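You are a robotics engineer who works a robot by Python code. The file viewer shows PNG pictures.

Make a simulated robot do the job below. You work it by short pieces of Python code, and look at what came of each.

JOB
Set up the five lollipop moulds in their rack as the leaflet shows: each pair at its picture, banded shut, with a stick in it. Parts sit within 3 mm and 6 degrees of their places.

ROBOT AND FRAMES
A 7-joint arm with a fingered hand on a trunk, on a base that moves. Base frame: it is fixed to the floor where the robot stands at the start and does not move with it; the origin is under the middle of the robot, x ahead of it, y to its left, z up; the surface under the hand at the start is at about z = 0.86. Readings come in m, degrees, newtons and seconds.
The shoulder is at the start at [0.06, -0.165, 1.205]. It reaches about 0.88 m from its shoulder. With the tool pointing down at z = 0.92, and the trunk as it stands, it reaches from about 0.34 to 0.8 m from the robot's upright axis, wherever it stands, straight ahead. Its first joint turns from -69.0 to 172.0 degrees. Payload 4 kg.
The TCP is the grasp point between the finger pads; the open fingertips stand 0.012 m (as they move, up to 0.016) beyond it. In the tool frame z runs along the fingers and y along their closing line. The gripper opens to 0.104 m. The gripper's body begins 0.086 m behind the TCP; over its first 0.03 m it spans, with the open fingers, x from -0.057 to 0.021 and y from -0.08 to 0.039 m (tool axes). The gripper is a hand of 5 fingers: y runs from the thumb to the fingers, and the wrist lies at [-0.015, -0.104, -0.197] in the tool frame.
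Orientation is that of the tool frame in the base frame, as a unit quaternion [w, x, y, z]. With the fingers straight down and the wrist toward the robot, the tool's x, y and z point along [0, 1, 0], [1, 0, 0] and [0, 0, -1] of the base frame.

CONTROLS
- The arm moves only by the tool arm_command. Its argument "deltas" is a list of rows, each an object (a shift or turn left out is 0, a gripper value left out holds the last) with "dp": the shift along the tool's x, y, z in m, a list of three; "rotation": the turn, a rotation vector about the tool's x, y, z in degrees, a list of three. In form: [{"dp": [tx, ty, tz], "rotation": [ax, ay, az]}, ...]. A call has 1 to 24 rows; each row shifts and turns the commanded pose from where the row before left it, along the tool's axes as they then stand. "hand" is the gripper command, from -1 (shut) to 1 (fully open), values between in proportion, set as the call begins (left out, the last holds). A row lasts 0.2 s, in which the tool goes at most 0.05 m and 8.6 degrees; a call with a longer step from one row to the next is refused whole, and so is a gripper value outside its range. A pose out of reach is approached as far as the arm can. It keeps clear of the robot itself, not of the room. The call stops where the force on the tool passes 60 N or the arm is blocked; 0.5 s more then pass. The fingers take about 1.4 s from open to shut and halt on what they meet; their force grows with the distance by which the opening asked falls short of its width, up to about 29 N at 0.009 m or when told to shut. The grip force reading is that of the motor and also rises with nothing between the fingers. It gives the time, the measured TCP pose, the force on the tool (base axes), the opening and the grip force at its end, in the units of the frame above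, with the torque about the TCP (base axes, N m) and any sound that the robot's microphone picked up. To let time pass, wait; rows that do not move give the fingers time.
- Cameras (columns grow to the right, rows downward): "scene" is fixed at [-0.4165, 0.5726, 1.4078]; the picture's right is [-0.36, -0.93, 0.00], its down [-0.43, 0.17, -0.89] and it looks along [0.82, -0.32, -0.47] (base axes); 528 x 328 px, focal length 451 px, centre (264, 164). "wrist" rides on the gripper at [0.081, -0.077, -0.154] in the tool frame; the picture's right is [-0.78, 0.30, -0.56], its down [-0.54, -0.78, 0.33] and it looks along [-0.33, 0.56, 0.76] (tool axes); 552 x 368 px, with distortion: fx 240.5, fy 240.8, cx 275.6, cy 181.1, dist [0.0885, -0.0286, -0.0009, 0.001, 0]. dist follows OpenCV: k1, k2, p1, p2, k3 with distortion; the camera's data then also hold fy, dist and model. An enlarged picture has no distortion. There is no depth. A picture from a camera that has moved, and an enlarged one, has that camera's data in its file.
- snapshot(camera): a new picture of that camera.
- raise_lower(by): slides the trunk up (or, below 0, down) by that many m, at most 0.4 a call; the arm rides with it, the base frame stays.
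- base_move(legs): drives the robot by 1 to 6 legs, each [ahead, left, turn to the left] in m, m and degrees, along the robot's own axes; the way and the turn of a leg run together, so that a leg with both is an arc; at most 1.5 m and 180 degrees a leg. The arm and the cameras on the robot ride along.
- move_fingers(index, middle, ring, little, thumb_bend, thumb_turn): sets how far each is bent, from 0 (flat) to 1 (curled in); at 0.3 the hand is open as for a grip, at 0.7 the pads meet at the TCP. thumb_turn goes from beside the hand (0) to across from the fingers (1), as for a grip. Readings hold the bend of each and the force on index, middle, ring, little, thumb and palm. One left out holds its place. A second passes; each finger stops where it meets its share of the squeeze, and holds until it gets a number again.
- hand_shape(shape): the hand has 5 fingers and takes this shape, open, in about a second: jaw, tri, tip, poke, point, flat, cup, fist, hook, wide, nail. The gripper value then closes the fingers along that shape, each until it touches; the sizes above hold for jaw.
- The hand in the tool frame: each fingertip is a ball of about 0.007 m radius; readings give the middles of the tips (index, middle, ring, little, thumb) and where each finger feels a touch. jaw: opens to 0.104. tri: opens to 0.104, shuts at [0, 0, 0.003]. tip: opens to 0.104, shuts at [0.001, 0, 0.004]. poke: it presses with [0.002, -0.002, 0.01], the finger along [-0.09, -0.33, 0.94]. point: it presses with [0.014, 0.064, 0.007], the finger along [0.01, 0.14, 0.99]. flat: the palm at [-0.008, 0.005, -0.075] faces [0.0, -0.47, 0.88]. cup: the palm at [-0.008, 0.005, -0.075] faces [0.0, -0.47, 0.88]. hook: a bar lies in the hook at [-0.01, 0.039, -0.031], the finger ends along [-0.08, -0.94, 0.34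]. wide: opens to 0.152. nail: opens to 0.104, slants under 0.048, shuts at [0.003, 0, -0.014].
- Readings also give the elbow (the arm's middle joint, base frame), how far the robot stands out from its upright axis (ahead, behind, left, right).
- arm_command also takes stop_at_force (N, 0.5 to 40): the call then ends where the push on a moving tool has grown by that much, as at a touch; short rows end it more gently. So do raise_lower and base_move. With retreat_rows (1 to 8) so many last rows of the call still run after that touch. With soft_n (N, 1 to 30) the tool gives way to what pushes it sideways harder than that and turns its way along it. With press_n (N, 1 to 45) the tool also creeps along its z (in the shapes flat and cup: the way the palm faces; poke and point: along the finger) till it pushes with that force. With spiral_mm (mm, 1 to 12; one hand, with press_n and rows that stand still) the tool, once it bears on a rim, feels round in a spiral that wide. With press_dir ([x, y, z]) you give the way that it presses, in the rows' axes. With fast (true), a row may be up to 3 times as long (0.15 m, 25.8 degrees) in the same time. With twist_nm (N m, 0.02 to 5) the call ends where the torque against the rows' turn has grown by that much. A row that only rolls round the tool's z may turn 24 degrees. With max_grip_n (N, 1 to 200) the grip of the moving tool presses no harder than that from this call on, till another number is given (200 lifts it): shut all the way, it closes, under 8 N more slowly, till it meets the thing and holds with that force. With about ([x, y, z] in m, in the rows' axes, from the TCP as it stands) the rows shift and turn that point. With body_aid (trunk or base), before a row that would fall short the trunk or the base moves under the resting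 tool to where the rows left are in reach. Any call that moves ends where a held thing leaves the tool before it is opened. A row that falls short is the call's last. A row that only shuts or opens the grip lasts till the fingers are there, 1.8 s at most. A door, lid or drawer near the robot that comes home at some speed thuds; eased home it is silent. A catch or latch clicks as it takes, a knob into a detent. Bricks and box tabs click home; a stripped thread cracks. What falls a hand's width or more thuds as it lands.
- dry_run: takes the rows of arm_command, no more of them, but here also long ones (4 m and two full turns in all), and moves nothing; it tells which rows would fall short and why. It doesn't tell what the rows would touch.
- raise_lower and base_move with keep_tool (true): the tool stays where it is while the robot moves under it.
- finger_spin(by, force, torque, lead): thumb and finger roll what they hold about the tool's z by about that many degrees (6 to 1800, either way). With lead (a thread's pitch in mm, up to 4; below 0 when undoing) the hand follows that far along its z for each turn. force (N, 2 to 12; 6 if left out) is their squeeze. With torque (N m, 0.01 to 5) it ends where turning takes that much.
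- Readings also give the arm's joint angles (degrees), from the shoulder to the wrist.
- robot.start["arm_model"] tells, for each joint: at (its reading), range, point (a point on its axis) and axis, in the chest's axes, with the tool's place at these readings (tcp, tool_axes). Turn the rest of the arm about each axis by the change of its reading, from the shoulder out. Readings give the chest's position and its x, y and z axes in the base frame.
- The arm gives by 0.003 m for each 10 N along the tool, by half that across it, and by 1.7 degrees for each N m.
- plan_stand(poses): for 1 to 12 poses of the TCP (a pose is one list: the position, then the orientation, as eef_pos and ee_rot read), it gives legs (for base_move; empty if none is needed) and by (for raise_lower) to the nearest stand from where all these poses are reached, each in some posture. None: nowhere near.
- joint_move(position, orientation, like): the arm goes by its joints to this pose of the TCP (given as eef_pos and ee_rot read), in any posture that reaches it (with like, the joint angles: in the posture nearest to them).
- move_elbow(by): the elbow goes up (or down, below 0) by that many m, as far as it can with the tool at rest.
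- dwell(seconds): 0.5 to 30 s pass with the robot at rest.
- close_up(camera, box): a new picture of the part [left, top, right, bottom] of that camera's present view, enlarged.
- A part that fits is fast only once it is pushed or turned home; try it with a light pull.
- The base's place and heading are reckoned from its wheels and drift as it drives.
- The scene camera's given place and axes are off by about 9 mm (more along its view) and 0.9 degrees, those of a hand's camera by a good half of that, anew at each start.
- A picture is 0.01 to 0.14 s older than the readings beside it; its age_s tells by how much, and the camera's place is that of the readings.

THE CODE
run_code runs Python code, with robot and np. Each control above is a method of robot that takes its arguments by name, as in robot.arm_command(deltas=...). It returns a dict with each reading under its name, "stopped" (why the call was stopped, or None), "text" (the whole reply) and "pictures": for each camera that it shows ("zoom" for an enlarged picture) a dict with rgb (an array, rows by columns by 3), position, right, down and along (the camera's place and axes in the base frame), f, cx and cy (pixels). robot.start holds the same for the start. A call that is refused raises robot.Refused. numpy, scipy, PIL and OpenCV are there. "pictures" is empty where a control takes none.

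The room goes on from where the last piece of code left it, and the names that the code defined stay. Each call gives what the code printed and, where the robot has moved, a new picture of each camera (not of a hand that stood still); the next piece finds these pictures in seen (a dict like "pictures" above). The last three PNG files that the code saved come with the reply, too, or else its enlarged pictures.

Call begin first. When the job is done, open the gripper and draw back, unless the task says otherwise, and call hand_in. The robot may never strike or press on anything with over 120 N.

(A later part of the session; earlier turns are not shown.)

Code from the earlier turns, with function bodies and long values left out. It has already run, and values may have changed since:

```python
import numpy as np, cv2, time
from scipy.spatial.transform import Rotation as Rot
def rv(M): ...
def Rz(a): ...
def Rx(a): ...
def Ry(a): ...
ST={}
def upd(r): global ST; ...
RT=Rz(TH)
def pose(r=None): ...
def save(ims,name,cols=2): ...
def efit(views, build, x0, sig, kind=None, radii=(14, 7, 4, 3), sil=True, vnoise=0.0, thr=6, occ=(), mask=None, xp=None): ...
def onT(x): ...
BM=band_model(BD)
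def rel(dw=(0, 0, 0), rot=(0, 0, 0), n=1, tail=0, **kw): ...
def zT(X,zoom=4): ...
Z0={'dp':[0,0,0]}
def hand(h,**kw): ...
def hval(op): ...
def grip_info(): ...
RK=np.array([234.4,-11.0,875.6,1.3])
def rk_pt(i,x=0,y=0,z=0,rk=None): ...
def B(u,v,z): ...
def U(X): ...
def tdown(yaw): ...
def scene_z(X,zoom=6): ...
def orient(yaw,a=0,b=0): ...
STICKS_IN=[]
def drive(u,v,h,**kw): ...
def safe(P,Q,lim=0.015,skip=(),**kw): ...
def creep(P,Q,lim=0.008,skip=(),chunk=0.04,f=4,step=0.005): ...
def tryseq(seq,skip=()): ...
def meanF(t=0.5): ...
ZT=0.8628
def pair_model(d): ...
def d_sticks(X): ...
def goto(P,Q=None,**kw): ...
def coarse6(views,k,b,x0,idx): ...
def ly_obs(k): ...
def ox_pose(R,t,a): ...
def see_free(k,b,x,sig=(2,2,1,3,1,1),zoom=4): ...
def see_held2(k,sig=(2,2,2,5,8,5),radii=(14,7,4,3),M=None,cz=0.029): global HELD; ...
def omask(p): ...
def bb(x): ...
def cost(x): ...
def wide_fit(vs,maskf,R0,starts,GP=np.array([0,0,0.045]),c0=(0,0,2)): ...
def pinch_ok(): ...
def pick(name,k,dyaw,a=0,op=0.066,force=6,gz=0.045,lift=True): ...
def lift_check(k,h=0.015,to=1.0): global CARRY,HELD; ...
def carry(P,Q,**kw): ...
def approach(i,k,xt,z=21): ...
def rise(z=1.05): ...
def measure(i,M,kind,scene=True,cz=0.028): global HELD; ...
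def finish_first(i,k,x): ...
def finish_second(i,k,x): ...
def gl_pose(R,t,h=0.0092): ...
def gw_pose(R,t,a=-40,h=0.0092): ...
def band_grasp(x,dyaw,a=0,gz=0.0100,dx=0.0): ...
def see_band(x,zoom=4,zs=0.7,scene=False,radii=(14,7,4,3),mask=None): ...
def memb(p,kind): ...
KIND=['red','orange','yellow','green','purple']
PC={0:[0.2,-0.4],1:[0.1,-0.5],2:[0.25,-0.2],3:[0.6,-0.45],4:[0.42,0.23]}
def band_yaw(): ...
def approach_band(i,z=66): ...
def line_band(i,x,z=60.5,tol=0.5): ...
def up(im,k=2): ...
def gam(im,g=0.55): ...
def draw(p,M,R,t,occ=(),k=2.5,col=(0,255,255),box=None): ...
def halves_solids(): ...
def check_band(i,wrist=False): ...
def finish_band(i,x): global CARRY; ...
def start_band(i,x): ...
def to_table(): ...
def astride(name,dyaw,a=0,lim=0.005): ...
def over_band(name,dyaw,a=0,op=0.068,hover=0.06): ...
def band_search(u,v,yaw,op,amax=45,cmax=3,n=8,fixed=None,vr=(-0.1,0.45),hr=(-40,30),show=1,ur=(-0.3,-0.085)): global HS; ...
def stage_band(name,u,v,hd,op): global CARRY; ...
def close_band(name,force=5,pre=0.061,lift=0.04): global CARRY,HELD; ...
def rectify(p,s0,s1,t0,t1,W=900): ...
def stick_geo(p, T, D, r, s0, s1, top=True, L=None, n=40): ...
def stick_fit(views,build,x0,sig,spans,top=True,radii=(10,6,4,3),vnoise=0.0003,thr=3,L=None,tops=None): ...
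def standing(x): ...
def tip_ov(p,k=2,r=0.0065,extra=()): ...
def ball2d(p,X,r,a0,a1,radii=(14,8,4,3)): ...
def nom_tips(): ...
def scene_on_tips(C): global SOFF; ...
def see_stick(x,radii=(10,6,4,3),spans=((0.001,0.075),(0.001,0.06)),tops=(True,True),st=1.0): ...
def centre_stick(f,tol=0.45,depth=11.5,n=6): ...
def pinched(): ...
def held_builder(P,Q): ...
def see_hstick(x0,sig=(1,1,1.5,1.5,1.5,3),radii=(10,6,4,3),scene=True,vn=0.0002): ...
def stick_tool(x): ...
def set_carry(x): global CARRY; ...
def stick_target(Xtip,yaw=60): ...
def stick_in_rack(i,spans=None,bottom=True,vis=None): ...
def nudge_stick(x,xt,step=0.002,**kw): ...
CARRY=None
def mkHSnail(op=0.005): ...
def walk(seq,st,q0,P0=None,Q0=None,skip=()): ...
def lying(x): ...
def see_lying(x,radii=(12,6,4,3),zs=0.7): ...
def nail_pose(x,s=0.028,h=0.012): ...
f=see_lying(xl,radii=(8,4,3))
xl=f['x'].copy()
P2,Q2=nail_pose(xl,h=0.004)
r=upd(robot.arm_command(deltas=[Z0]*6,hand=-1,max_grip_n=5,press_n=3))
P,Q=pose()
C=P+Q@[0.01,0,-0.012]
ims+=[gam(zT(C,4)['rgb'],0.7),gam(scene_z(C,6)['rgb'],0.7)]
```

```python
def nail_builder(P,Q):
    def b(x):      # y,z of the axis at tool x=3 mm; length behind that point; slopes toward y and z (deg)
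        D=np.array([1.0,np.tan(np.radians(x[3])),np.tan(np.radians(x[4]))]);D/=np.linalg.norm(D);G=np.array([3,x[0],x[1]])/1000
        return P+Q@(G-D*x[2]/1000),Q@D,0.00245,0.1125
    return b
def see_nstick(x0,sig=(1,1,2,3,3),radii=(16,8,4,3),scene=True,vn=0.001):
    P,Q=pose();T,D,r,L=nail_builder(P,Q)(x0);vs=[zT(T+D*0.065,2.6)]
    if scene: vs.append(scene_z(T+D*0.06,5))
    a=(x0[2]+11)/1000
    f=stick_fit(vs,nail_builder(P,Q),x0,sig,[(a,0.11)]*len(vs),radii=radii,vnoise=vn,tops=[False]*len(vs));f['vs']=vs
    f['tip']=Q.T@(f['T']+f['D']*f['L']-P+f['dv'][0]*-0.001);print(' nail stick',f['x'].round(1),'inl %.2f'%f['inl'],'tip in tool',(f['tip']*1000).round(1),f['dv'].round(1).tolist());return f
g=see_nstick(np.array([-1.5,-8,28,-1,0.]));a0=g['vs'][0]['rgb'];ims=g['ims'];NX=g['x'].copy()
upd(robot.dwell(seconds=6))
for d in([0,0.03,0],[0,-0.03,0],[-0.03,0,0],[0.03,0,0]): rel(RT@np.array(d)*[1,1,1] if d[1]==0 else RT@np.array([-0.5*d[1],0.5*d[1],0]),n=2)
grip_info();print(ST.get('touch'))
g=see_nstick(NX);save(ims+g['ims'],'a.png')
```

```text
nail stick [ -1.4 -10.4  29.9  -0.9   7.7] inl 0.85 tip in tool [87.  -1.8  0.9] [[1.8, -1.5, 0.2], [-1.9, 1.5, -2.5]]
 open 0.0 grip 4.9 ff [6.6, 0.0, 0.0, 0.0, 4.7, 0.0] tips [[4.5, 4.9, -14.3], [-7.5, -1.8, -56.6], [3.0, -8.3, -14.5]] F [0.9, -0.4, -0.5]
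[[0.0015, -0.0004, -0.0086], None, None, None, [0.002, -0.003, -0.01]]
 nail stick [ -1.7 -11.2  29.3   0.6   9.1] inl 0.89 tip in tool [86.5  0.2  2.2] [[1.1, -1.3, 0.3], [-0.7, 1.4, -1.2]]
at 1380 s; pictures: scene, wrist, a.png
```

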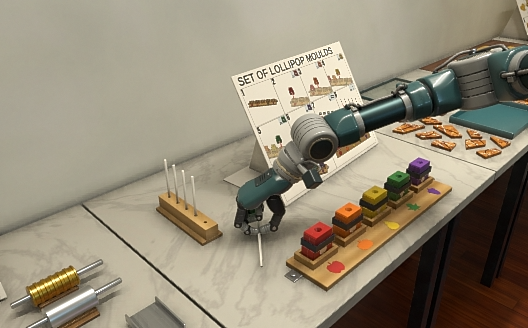

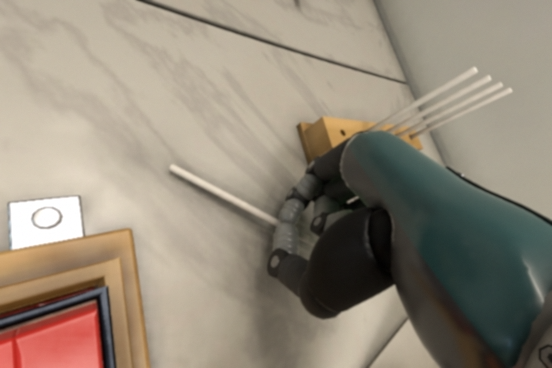

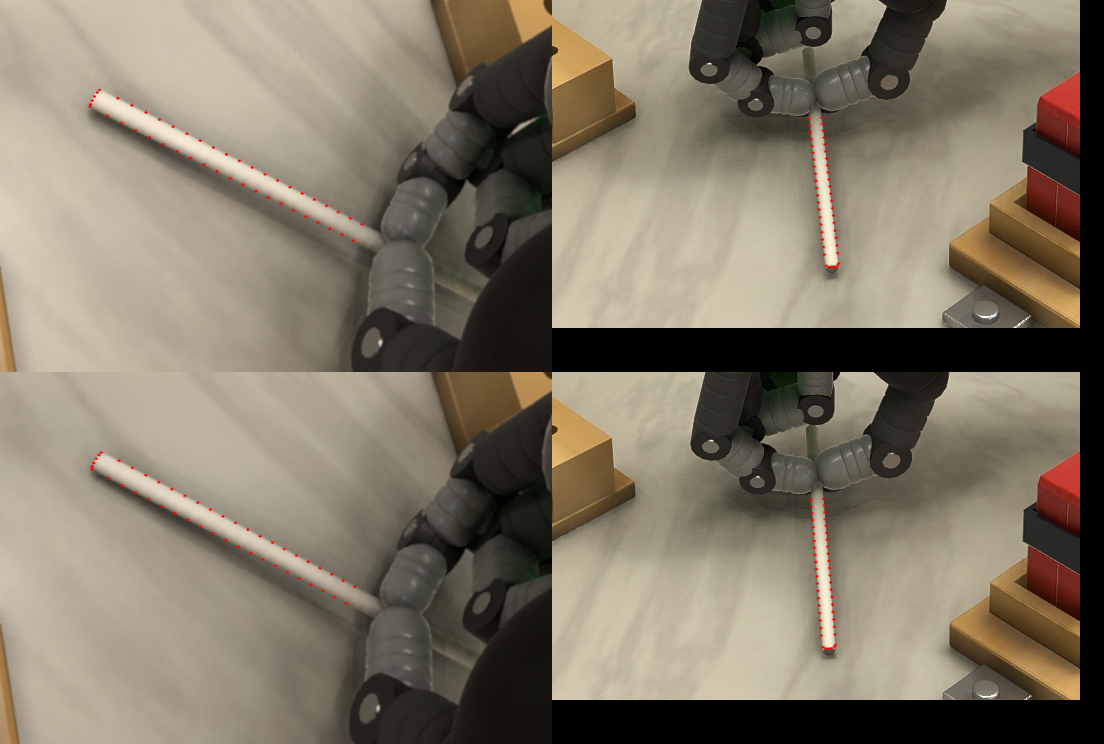

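```python
NX=g['x'].copy();rel([0,0,0.01],n=3,tail=2);g=see_nstick(NX);ims=g['ims'];grip_info();print(ST.get('touch'))
upd(robot.dwell(seconds=5));g=see_nstick(g['x']);grip_info();print(ST.get('touch'));P,Q=pose();C=P+Q@[0.01,0,-0.012]
save(ims+g['ims']+[gam(zT(C,6)['rgb'],0.7),gam(scene_z(C,6)['rgb'],0.7)],'a.png')
```

```text
nail stick [ -1.8 -11.9  29.5   0.6   7.9] inl 0.72 tip in tool [86.5 -0.2  0.1] [[1.0, -1.0, 0.6], [-0.9, 1.1, -1.2]]
 open 0.0 grip 4.3 ff [6.6, 0.0, 0.1, 0.0, 4.6, 0.0] tips [[4.5, 4.9, -14.3], [-7.5, -1.8, -56.6], [3.0, -8.3, -14.5]] F [-0.6, -0.8, -0.2]
[[0.0028, -0.0005, -0.0078], None, None, None, [0.0017, -0.003, -0.0109]]
 nail stick [ -1.9 -12.3  29.4   0.6   7.8] inl 0.72 tip in tool [86.5 -0.5 -0.3] [[0.9, -0.9, 0.7], [-0.8, 1.0, -1.1]]
 open 0.0 grip 5.1 ff [6.6, 0.1, 0.1, 0.1, 4.8, 0.0] tips [[4.5, 4.9, -14.3], [-7.5, -1.8, -56.6], [3.0, -8.3, -14.5]] F [0.5, 0.1, -0.2]
[[0.0018, 0.0007, -0.0077], None, None, None, [0.0026, -0.0037, -0.0095]]
at 1386 s; pictures: scene, wrist, a.png
```

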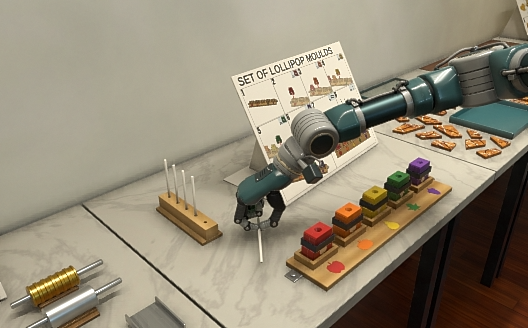

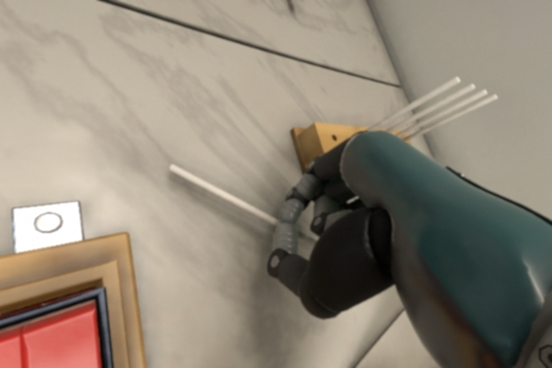

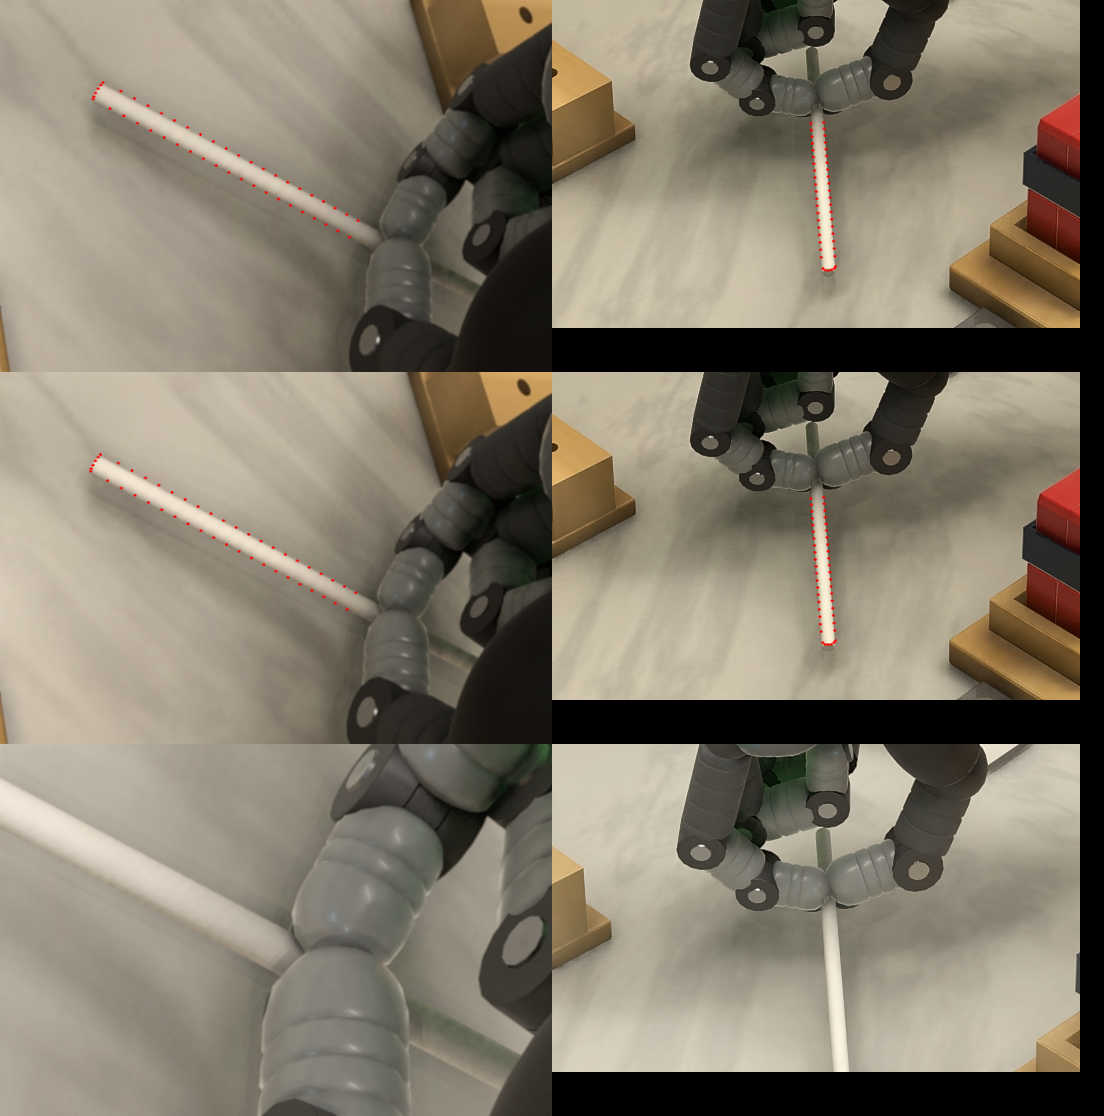

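```python
NX=np.array([-1.6,-9.5,29.5,0.6,8.0]);HS=mkHSnail(0.002)
def stick_tool(x):
    T,D,r,L=nail_builder(np.zeros(3),np.eye(3))(x);return T,D,L
def set_carry(x):
    global CARRY
    T,D,L=stick_tool(x);CARRY=np.c_[T+np.linspace(0.0,L,12)[:,None]*D,np.full(12,0.003)]
def stick_target(Xtip,yaw=75,x=None):
    T,D,L=stick_tool(NX if x is None else x);Q=orient(yaw,-90);d=Q@D;a=np.cross(d,[0,0,-1.]);Q=Rot.from_rotvec(a/np.linalg.norm(a)*np.arcsin(np.linalg.norm(a))).as_matrix()@Q;return Xtip-Q@(T+L*D),Q
set_carry(NX);P0,Q0=pose();q0=ST['joint angles']
for st in([-0.208,0.162,0,1.285],[-0.3,0.16,0,1.285],[-0.33,0.05,0,1.285],[-0.33,0.05,0,1.2]):
  for yw in(60,75):
    o=walk([(P0,Q0),(B(0.34,0.22,0.97),Q0),stick_target(B(0.32,0.23,0.96),yw),stick_target(rk_pt(0,0,0,90),yw),stick_target(rk_pt(4,0,0,90),yw),stick_target(rk_pt(4,0,0,26),yw)],st,q0,skip=('~mould4','~rack'))
    print(st,yw);[print('    ',k) for k in o[2:]]
```

```text
[-0.208, 0.162, 0, 1.285] 60
     (True, array([  81.,   11., -118.,  113.,  -11.,  -98.,   29.]), {})
     (True, array([  63.,   24., -111.,  132.,  -31., -106.,   12.]), {'mould0': 0.029})
     (False, array([  93.,  101., -136.,  130.,  -66.,  -37.,   49.]), {'mould0': 0.029, 'mould1': 0.029, 'mould2': 0.029, 'mould3': 0.029})
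     (True, array([  82.,   88., -139.,  121.,  -72.,  -53.,   59.]), {})
[-0.208, 0.162, 0, 1.285] 75
     (True, array([  75.,   23., -114.,  119.,  -24.,  -79.,   22.]), {})
     (False, array([  73.,   32., -122.,  136.,  -34.,  -90.,   20.]), {'mould0': 0.029})
     (False, array([  91.,  105., -130.,  122., -110.,  -26.,   91.]), {'mould0': 0.029, 'mould1': 0.029, 'mould2': 0.029, 'mould3': 0.029})
     (True, array([  86.,   93., -139.,  114., -102.,  -42.,   83.]), {})
[-0.3, 0.16, 0, 1.285] 60
     (True, array([  84.,   11., -118.,   98.,   -8.,  -82.,   32.]), {})
     (True, array([  84.,   20., -123.,  120.,  -13.,  -96.,   32.]), {'mould0': 0.029})
     (True, array([ 100.,   84., -139.,  118.,  -55.,  -41.,   51.]), {'mould0': 0.029, 'mould1': 0.029, 'mould2': 0.029, 'mould3': 0.029})
     (True, array([  88.,   75., -139.,  110.,  -62.,  -52.,   61.]), {})
[-0.3, 0.16, 0, 1.285] 75
     (True, array([  77.,   22., -110.,  103.,  -21.,  -63.,   25.]), {})
     (True, array([  76.,   34., -115.,  124.,  -27.,  -73.,   23.]), {'mould0': 0.029})
     (True, array([  84.,   89., -120.,  111.,  -95.,  -27.,   87.]), {'mould0': 0.029, 'mould1': 0.029, 'mould2': 0.029, 'mould3': 0.029})
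     (True, array([  77.,   81., -124.,  103.,  -94.,  -39.,   86.]), {})
[-0.33, 0.05, 0, 1.285] 60
     (True, array([  88.,  -11., -125.,   75.,    6.,  -76.,   37.]), {})
     (True, array([  92.,   -3., -126.,  102.,    4.,  -93.,   41.]), {'mould0': 0.029})
     (True, array([  98.,   62., -139.,  121.,  -37.,  -61.,   44.]), {'mould0': 0.029, 'mould1': 0.029, 'mould2': 0.029, 'mould3': 0.029})
     (True, array([  87.,   56., -139.,  113.,  -43.,  -66.,   51.]), {})
[-0.33, 0.05, 0, 1.285] 75
     (True, array([  84.,    0., -118.,   83.,  -10.,  -63.,   33.]), {})
     (True, array([  86.,   10., -121.,  108.,  -14.,  -79.,   32.]), {'mould0': 0.029})
     (True, array([  99.,   70., -139.,  117.,  -59.,  -40.,   57.]), {'mould0': 0.029, 'mould1': 0.029, 'mould2': 0.029, 'mould3': 0.029})
     (True, array([  88.,   63., -139.,  109.,  -65.,  -49.,   64.]), {})
[-0.33, 0.05, 0, 1.2] 60
     (True, array([  99.,   -9., -121.,   83.,   15.,  -76.,   34.]), {})
     (True, array([ 104.,   -1., -121.,  109.,   14.,  -92.,   39.]), {'mould0': 0.029})
     (True, array([ 113.,   68., -139.,  129.,  -23.,  -54.,   33.]), {'mould0': 0.029, 'mould1': 0.029, 'mould2': 0.029, 'mould3': 0.029})
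     (True, array([ 101.,   64., -139.,  124.,  -34.,  -59.,   41.]), {})
[-0.33, 0.05, 0, 1.2] 75
     (True, array([  95.,    3., -115.,   91.,    0.,  -63.,   29.]), {})
     (True, array([  97.,   12., -117.,  115.,   -2.,  -78.,   30.]), {'mould0': 0.029})
     (True, array([ 112.,   78., -136.,  124.,  -40.,  -28.,   41.]), {'mould0': 0.029, 'mould1': 0.029, 'mould2': 0.029, 'mould3': 0.029})
     (True, array([  99.,   73., -135.,  119.,  -56.,  -36.,   53.]), {})
at 1386 s; pictures: none, as the robot has not moved
```

```python
def nail_ok():
    ff=ST['finger forces']
    if min(ff[0],ff[4])<1.5: raise RuntimeError('stick not pinched %s'%ff)
rel([0,0,0.02],n=3)
drive(-0.31,0.162,0.338,keep_tool=True);nail_ok();print(U(pose()[0]))
upd(robot.raise_lower(by=0.04,keep_tool=True));nail_ok();print(U(pose()[0]),ST['chest position'],ST['joint angles'])
P0,Q0=pose();P1,Q1=stick_target(B(0.335,0.225,0.905),62);w_=rv(Q0.T@Q1);T,D,L=stick_tool(NX)
seq=[]
for s_ in np.linspace(0,1,6)[1:]:
    Q=Q0@Rot.from_rotvec(w_*s_).as_matrix();P=P0+(P1-P0)*s_;tipz=(P+Q@(T+L*D))[2];P=P+[0,0,max(0,0.895-tipz)];seq.append((P,Q))
tryseq(seq)
```

```text
base at [-0.312  0.157  0.238]
[0.3544 0.2015 0.8974]
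[0.3531 0.202  0.8962] [-0.3393, 0.0441, 1.3253] [65.7, 15.1, -86.2, 54.2, 81.4, -38.3, -15.5]
[0.351 0.206 0.921] True [ 71.  18. -96.  69.  53. -36.  10.] {'table': 0.028}
[0.35  0.21  0.943] True [ 70.  18. -98.  78.  26. -44.  25.] {'table': 0.029}
[0.348 0.214 0.961] True [  69.   17. -100.   83.    6.  -54.   29.] {'table': 0.029}
[0.346 0.218 0.973] True [  67.   14. -105.   83.  -11.  -62.   31.] {'table': 0.028}
[0.344 0.222 0.99 ] True [  66.   12. -110.   81.  -25.  -69.   30.] {'table': 0.029, 'rack': 0.019}
at 1391 s; pictures: scene, wrist
```

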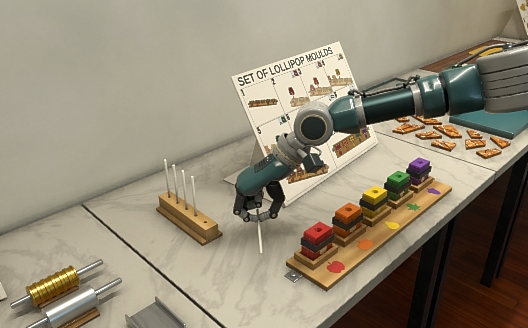

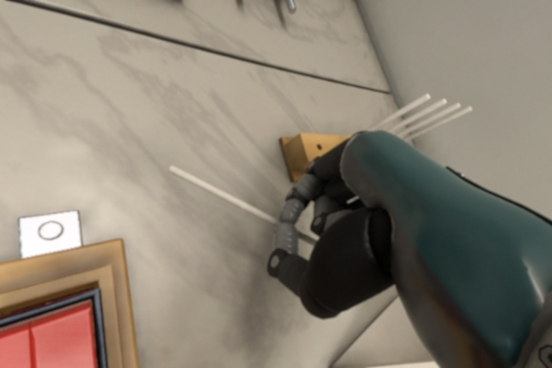

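```python
for k_,(P,Q) in enumerate(seq):
    safe(P+[0,0,0.003*k_]+RT@[0,0.004*k_,0],Q,step=0.01,astep=3,lim=0.015,stop_at_force=4);nail_ok()
grip_info();g=see_nstick(NX,vn=0.0015);save(g['ims'],'a.png');print(ST['joint angles'],ST['elbow'])
```

```text
open 0.0 grip 5.2 ff [6.6, 0.0, 0.0, 0.1, 4.6, 0.1] tips [[4.5, 4.9, -14.3], [-7.5, -1.8, -56.6], [3.0, -8.3, -14.5]] F [0.1, 0.2, -0.8]
 nail stick [-1.5 -9.5 29.3 -1.1  9.3] inl 0.65 tip in tool [86.5 -2.   3.5] [[0.6, -1.1, 1.4], [-0.7, 0.8, -1.3]]
[65.9, 10.1, -107.6, 81.4, -23.9, -69.7, 27.0] [0.0765, -0.0022, 1.1778]
at 1400 s; pictures: scene, wrist, a.png
```

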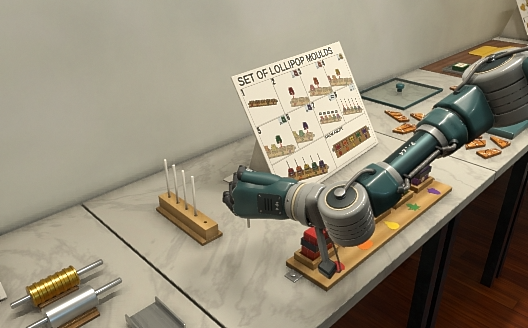

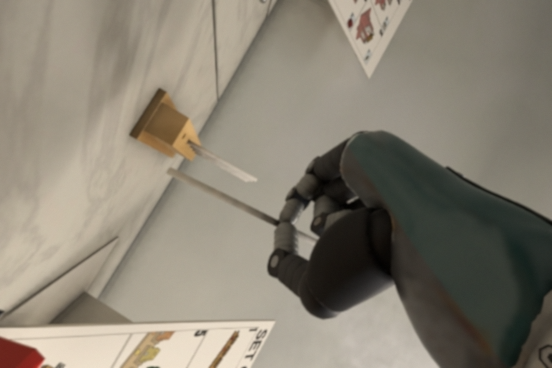

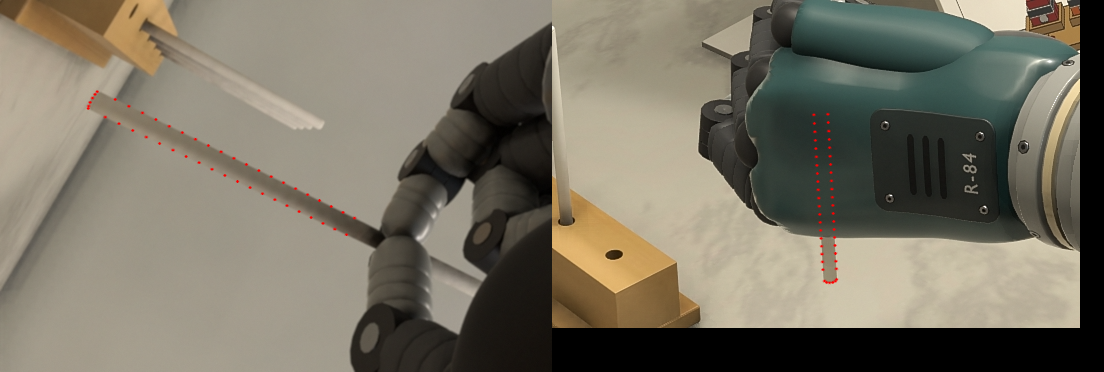

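```python
NX=np.array([-1.5,-9.5,29.4,0.0,8.8]);set_carry(NX)
seq=[stick_target(B(0.33,0.235,0.965),62),stick_target(B(0.30,0.0,0.965),70),stick_target(B(0.30,-0.19,0.965),75),stick_target(rk_pt(4,0,0,85),75),stick_target(rk_pt(4,0,0,67),75)]
tryseq(seq)
for w_ in seq: safe(*w_,step=0.012,astep=3,lim=0.004,skip=('~mould4',) if w_ is seq[-1] else ());nail_ok()
X=rk_pt(4,0,0,62);save([zT(X,3)['rgb'],scene_z(X,6)['rgb']],'a.png');print(ST['joint angles'],ST['elbow'])
```

```text
[0.339 0.232 1.05 ] True [  70.   13. -105.   90.  -19.  -72.   23.] {}
[ 0.31  -0.002  1.05 ] True [  74.   55. -112.  109.  -41.  -49.   38.] {}
[ 0.31  -0.191  1.05 ] True [  73.   74. -111.   94.  -95.  -29.   92.] {}
[ 0.248 -0.192  1.045] True [  71.   82. -112.  104.  -94.  -32.   87.] {'mould4': 0.024}
[ 0.248 -0.192  1.027] True [  69.   80. -114.  102.  -95.  -35.   87.] {'mould4': 0.006}
[68.2, 80.4, -111.9, 102.4, -93.4, -34.5, 84.9] [-0.0351, -0.3672, 1.2881]
at 1412 s; pictures: scene, wrist, a.png
```

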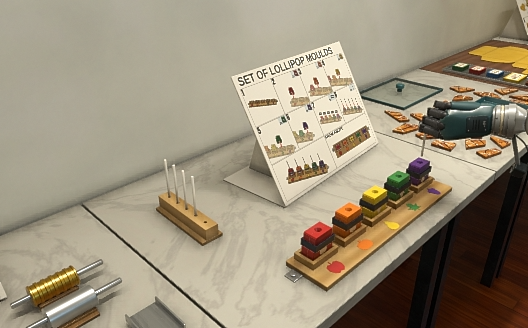

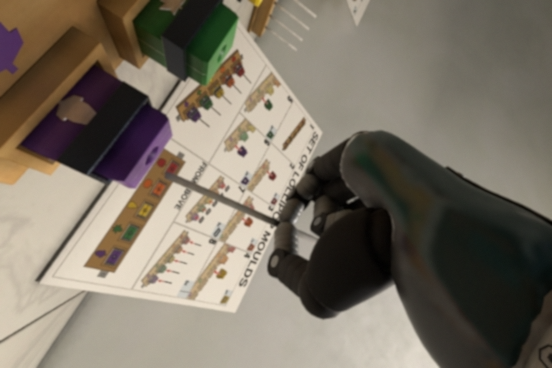

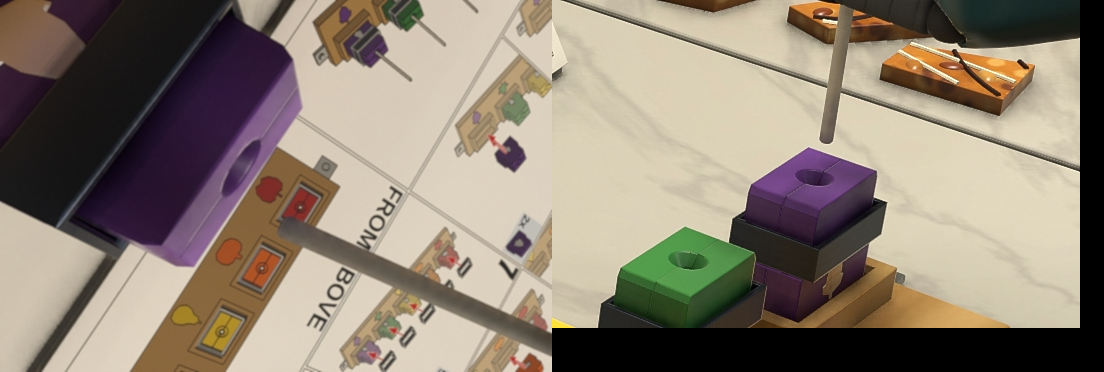

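```python
def top_model(i):
    pm=pair_model([PC[i][0]-6.95,PC[i][1],PC[i][0]+6.95,PC[i][1]]);E=pm['E'];E=E[(E[:,:,2].max(1)>0.045)]
    a=np.linspace(0,2*np.pi,17);c=np.c_[PC[i][0]/1000+0.007*np.cos(a),PC[i][1]/1000+0.007*np.sin(a),np.full(17,0.05755)]
    Rb=Rz(90);tb=np.array([PC[i][0],PC[i][1],29.8])/1000
    return dict(E=np.concatenate([E,np.stack([c[:-1],c[1:]],1)]),S=pm['S']+[s@Rb.T+tb for s in BM['S']])
WOFF=np.zeros(3)
def reg_wrist(i,w,radii=(24,12,6,4,3)):
    global WOFF
    R0=onT(RK)[0];c=rk_pt(i);M=top_model(i);x0=WOFF.copy()
    f=efit([w],lambda x:(M,R0,c+R0@x/1000),x0,[3,3,3],KIND[i],radii=radii)
    f=efit([w],lambda x:(M,R0,c+R0@x/1000),f['x'],[1.5,1.5,1.5],None,radii=(4,3,2),sil=False,thr=3);WOFF=f['x'].copy()
    q=dict(w);q['position']=w['position']-R0@f['x']/1000;print(' mould seen at',f['x'].round(1),'inl %.2f'%f['inl']);return q,f
def stick_in_rack(i,vis=0.035):
    P,Q=pose();T,D,L=stick_tool(NX);tip=P+Q@(T+L*D);R0=onT(RK)[0];c=rk_pt(i)
    w,k=reg_wrist(i,zT(rk_pt(i,0,0,66),2.6));s=scene_z(rk_pt(i,0,0,70),6);Dw=R0.T@Q@D
    x0=np.r_[R0.T@(tip-c)*1000-k['x'],-np.degrees(Dw[:2])];out=x0[2]>58.5
    def b(x):
        d=R0@np.array([-np.radians(x[3]),-np.radians(x[4]),-1.0]);d/=np.linalg.norm(d);X=c+R0@x[:3]/1000;return X-d*L,d,0.00245,(L if out else None)
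    lo=L-0.002-max(0,(59-x0[2])/1000)
    f=stick_fit([w,s],b,x0,[2.5,2.5,1.5,1,1],[(0.045,lo),(L-vis,lo)] if out else [(0.045,lo),(min(L-vis,lo-0.012),lo)],radii=(12,6,4,3),vnoise=0.0002,tops=[False,False])
    print(' tip by hand',x0.round(1),'by both',f['x'].round(1),'inl %.2f'%f['inl']);f['ims']+=k['ims'];f['raw']=[w['rgb'],s['rgb']];return f
def nudge_stick(x,xt,step=0.002,**kw):
    R0=onT(RK)[0];P,Q=pose();T,D,L=stick_tool(NX);tip=P+Q@(T+L*D);d=np.array(xt,float)-x
    Dm=R0@Ry(d[3])@Rx(-d[4])@R0.T
    return goto(tip+R0@d[:3]/1000+Dm@(P-tip),Dm@Q,step=step,**kw)
f=stick_in_rack(4);save(f['ims'],'a.png')
```

```text
mould seen at [-3.7  0.1 -1.4] inl 0.87
 tip by hand [ 4.8 -1.9 70.6 -0.1  0.6] by both [ 5.9 -5.3 68.2 -0.5  3.8] inl 0.70
at 1412 s; pictures: a.png
```

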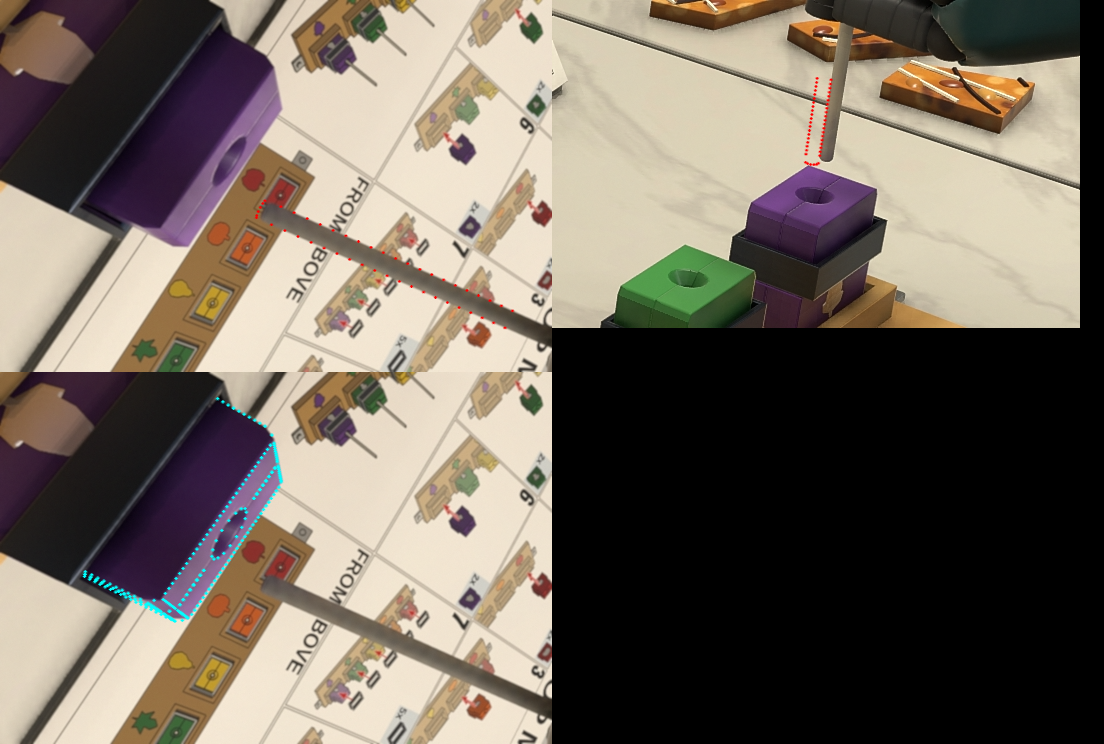

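```python
def stick_in_rack(i,vis=0.035):
    P,Q=pose();T,D,L=stick_tool(NX);tip=P+Q@(T+L*D);R0=onT(RK)[0];c=rk_pt(i)
    w,k=reg_wrist(i,zT(rk_pt(i,0,0,66),2.6));s=scene_z(rk_pt(i,0,0,70),6);Dw=R0.T@Q@D
    x0=np.r_[R0.T@(tip-c)*1000-k['x'],-np.degrees(Dw[:2])];out=x0[2]>58.5
    def b(x):
        d=R0@np.array([-np.radians(x[3]),-np.radians(x[4]),-1.0]);d/=np.linalg.norm(d);X=c+R0@x[:3]/1000;return X-d*L,d,0.00245,(L if out else None)
    lo=L-0.002-max(0,(60-x0[2])/1000);sp=[(0.045,lo),(min(L-vis,lo-0.012),lo)];fs=[]
    for dx,dy in((0,0),(3.5,0),(-3.5,0),(0,3),(0,-3),(-3.5,-3),(3.5,3)):
        fs.append(stick_fit([w,s],b,x0+[dx,dy,0,0,0],[2.5,2.5,1.5 if out else 0.01,1,1],sp,radii=(8,5,3),vnoise=0.0002,tops=[False,False]))
        if fs[-1]['inl']>0.85: break
    f=max(fs,key=lambda f:f['inl'])
    print(' tip by hand',x0.round(1),'by both',f['x'].round(1),'inl %.2f'%f['inl']);f['ims']+=k['ims'];f['raw']=[w['rgb'],s['rgb']];f['x0']=x0;return f
f=stick_in_rack(4);save(f['ims'],'a.png')
```

```text
mould seen at [-4.1  0.1 -1.3] inl 0.85
 tip by hand [ 5.3 -1.9 70.4 -0.1  0.6] by both [ 1.1 -6.1 70.4 -0.7  3.8] inl 0.95
at 1412 s; pictures: a.png
```

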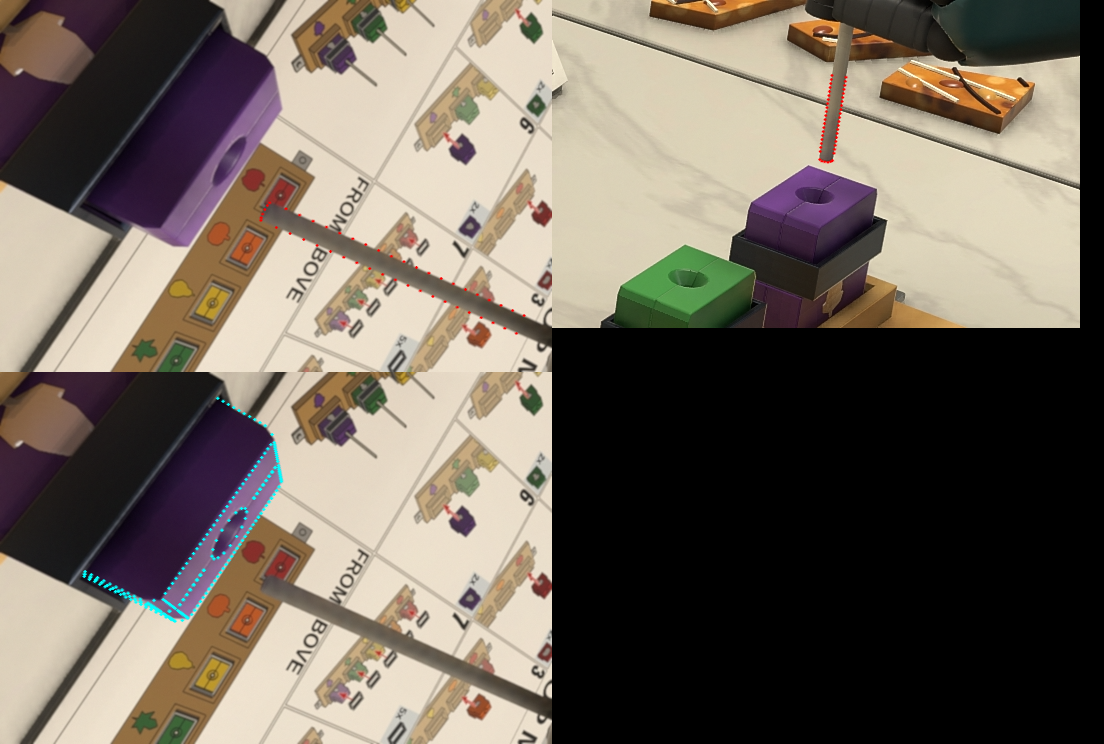

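```python
def update_NX(f,i):
    # keep the pinch point, take over the measured direction
    global NX
    P,Q=pose();D=Q.T@f['D'];NX=NX.copy();NX[3:5]=np.degrees(np.arctan(D[1:]/D[0]));set_carry(NX)
def line_stick(i,f,z=62,tol=1.0):
    for it in range(5):
        update_NX(f,i);nudge_stick(f['x'],[PC[i][0],PC[i][1],z,0,0],stop_at_force=2);nail_ok();f=stick_in_rack(i);x=f['x']
        if f['inl']<0.6: save(f['ims'],'a.png');raise RuntimeError('poor fit')
        if np.abs(x[:2]-PC[i]).max()<tol and np.abs(x[3:]).max()<1.2: break
    save(f['ims'],'a.png');return f
f=line_stick(4,f);print(NX);grip_info()
```

```text
mould seen at [-2.3  0.3 -2. ] inl 0.87
 tip by hand [ 4.1 -1.1 62.5 -0.1 -0.2] by both [ 0.3 -0.4 61.9 -0.  -0.1] inl 0.97
[-1.5    -9.5    29.4    -2.9761 10.3555]
 open 0.0 grip 5.2 ff [6.8, 0.0, 0.0, 0.0, 4.3, 0.1] tips [[4.5, 4.9, -14.3], [-7.5, -1.8, -56.6], [3.0, -8.3, -14.5]] F [0.1, -0.2, -0.7]
at 1414 s; pictures: scene, wrist, a.png
```

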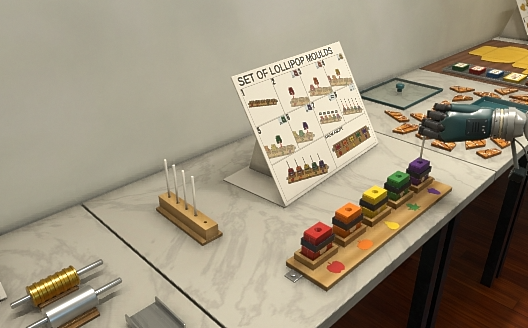

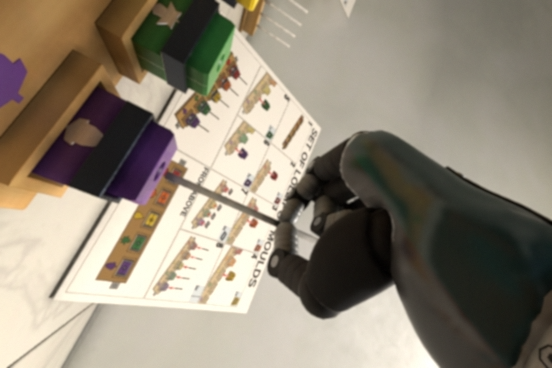

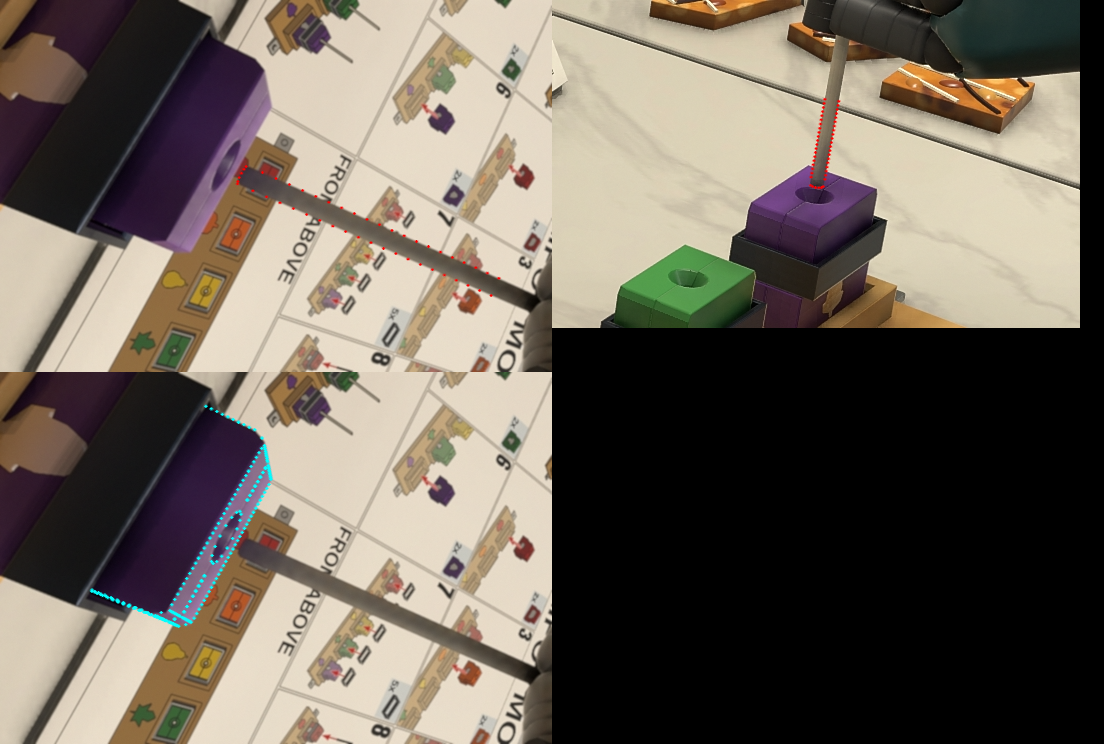

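```python
F0=meanF();z0=pose()[0][2];ztip=f['x'][2]
r=rel([0,0,-0.022],n=14,stop_at_force=1.6);F=meanF();print(F0.round(2),F.round(2),'tip z',ztip+(pose()[0][2]-z0)*1000);grip_info()
X=rk_pt(4,0,0,75);save([zT(X,2.2)['rgb'],scene_z(X,6)['rgb']],'a.png')
```

```text
[ 0.26  0.31 -0.14] [ 0.4  -0.18  0.12] tip z 40.80713026716222
 open 0.0 grip 5.1 ff [6.9, 0.0, 0.0, 0.0, 4.3, 0.0] tips [[4.5, 4.9, -14.3], [-7.5, -1.8, -56.6], [3.0, -8.3, -14.5]] F [-0.1, -0.1, -0.2]
at 1418 s; pictures: scene, wrist, a.png
```

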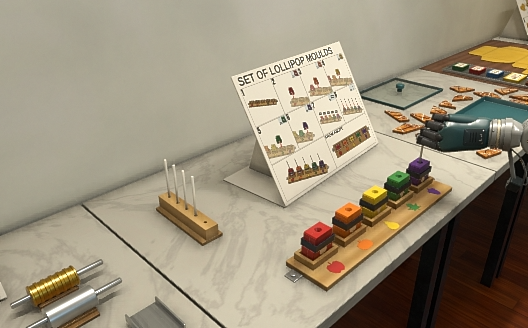

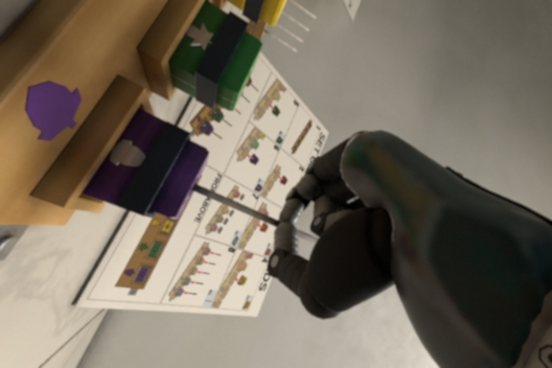

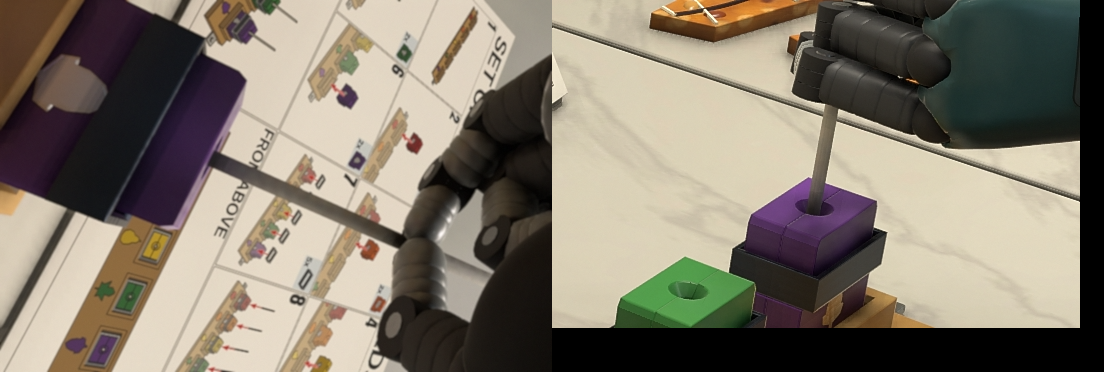

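```python
r=rel([0,0,-0.025],n=18,stop_at_force=1.6);F=meanF();print(F.round(2),'tip z',ztip+(pose()[0][2]-z0)*1000,r['text'][-200:]);grip_info()
X=rk_pt(4,0,0,75);save([zT(X,2.2)['rgb'],scene_z(X,6)['rgb']],'a.png')
```

```text
STOPPED stopped in row 13: the force on the tool changed by as much as was asked; the commanded pose now lies on the row's line, as far along as the tool got
[ 0.    0.   -0.51] tip z 25.507130267162125 [-0.3874, 0.9219, 0.0038], [0.0029, -0.0029, 1.0]]
stopped in row 13: the force on the tool changed by as much as was asked; the commanded pose now lies on the row's line, as far along as the tool got
 open 0.0 grip 5.0 ff [7.4, 0.0, 0.0, 0.0, 4.4, 0.0] tips [[4.5, 4.9, -14.3], [-7.5, -1.8, -56.6], [3.0, -8.3, -14.5]] F [0.4, -0.3, 0.2]
at 1421 s; pictures: scene, wrist, a.png
```

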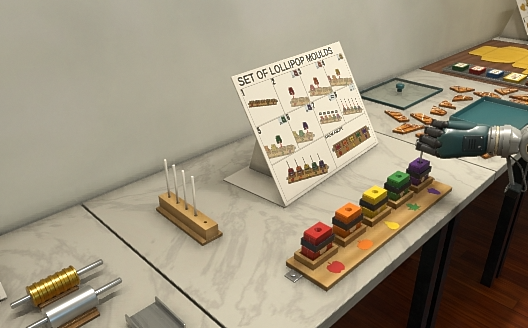

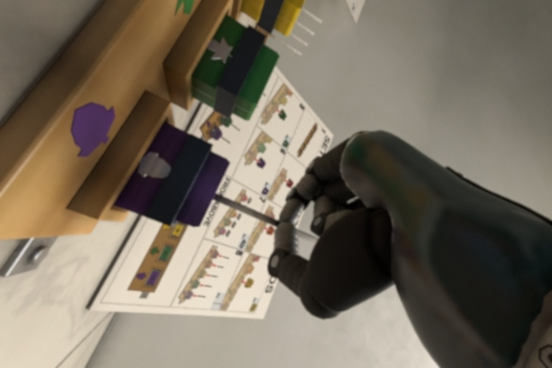

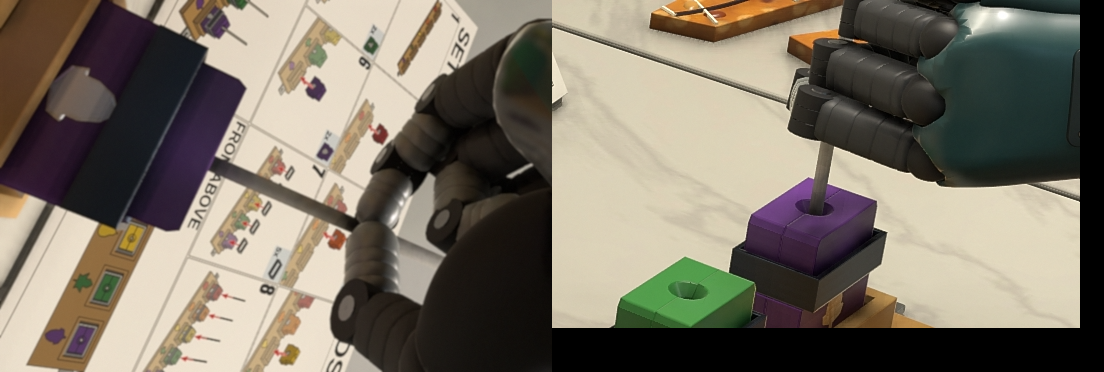

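```python
def leave_stick(i):
    global CARRY,HS
    hand(hval(0.012));hand(hval(0.022));CARRY=None;HS=mkHSnail(0.022);P,Q=pose();d=-Q[:,2]*[1,1,0];d/=np.linalg.norm(d)
    rel(d*0.035,n=6);rel(d*0.02+[0,0,0.04],n=4)
    if i not in STICKS_IN: STICKS_IN.append(i) if isinstance(STICKS_IN,list) else STICKS_IN.add(i)
def check_stick(i):
    R0=onT(RK)[0];c=rk_pt(i);L=0.1125
    w,k=reg_wrist(i,zT(rk_pt(i,0,0,85),2.2));s=scene_z(rk_pt(i,0,0,98),6)
    def b(x):   # x,y at the mould's top; height of the stick's top; leans
        d=R0@np.array([-np.radians(x[3]),-np.radians(x[4]),-1.0]);d/=np.linalg.norm(d);X=c+R0@np.array([x[0],x[1],57.5])/1000;return X-d*(x[2]-57.5)/1000,d,0.00245,None
    fs=[stick_fit([w,s],b,[PC[i][0],PC[i][1],138,a,b_],[1,1,2,2,2],[(0.002,0.075)]*2,radii=(8,5,3),vnoise=0.0002) for a in(0,2.5,-2.5) for b_ in(0,2.5,-2.5)]
    f=max(fs,key=lambda f:f['inl']);print(' stick',i,f['x'].round(1),'inl %.2f'%f['inl']);return f
leave_stick(4);f=check_stick(4);save(f['ims'],'a.png')
```

```text
mould seen at [-3.1  0.8 -2.9] inl 0.69
 stick 4 [  0.9  -0.4 139.5   0.2  -0.1] inl 0.92
at 1426 s; pictures: scene, wrist, a.png
```

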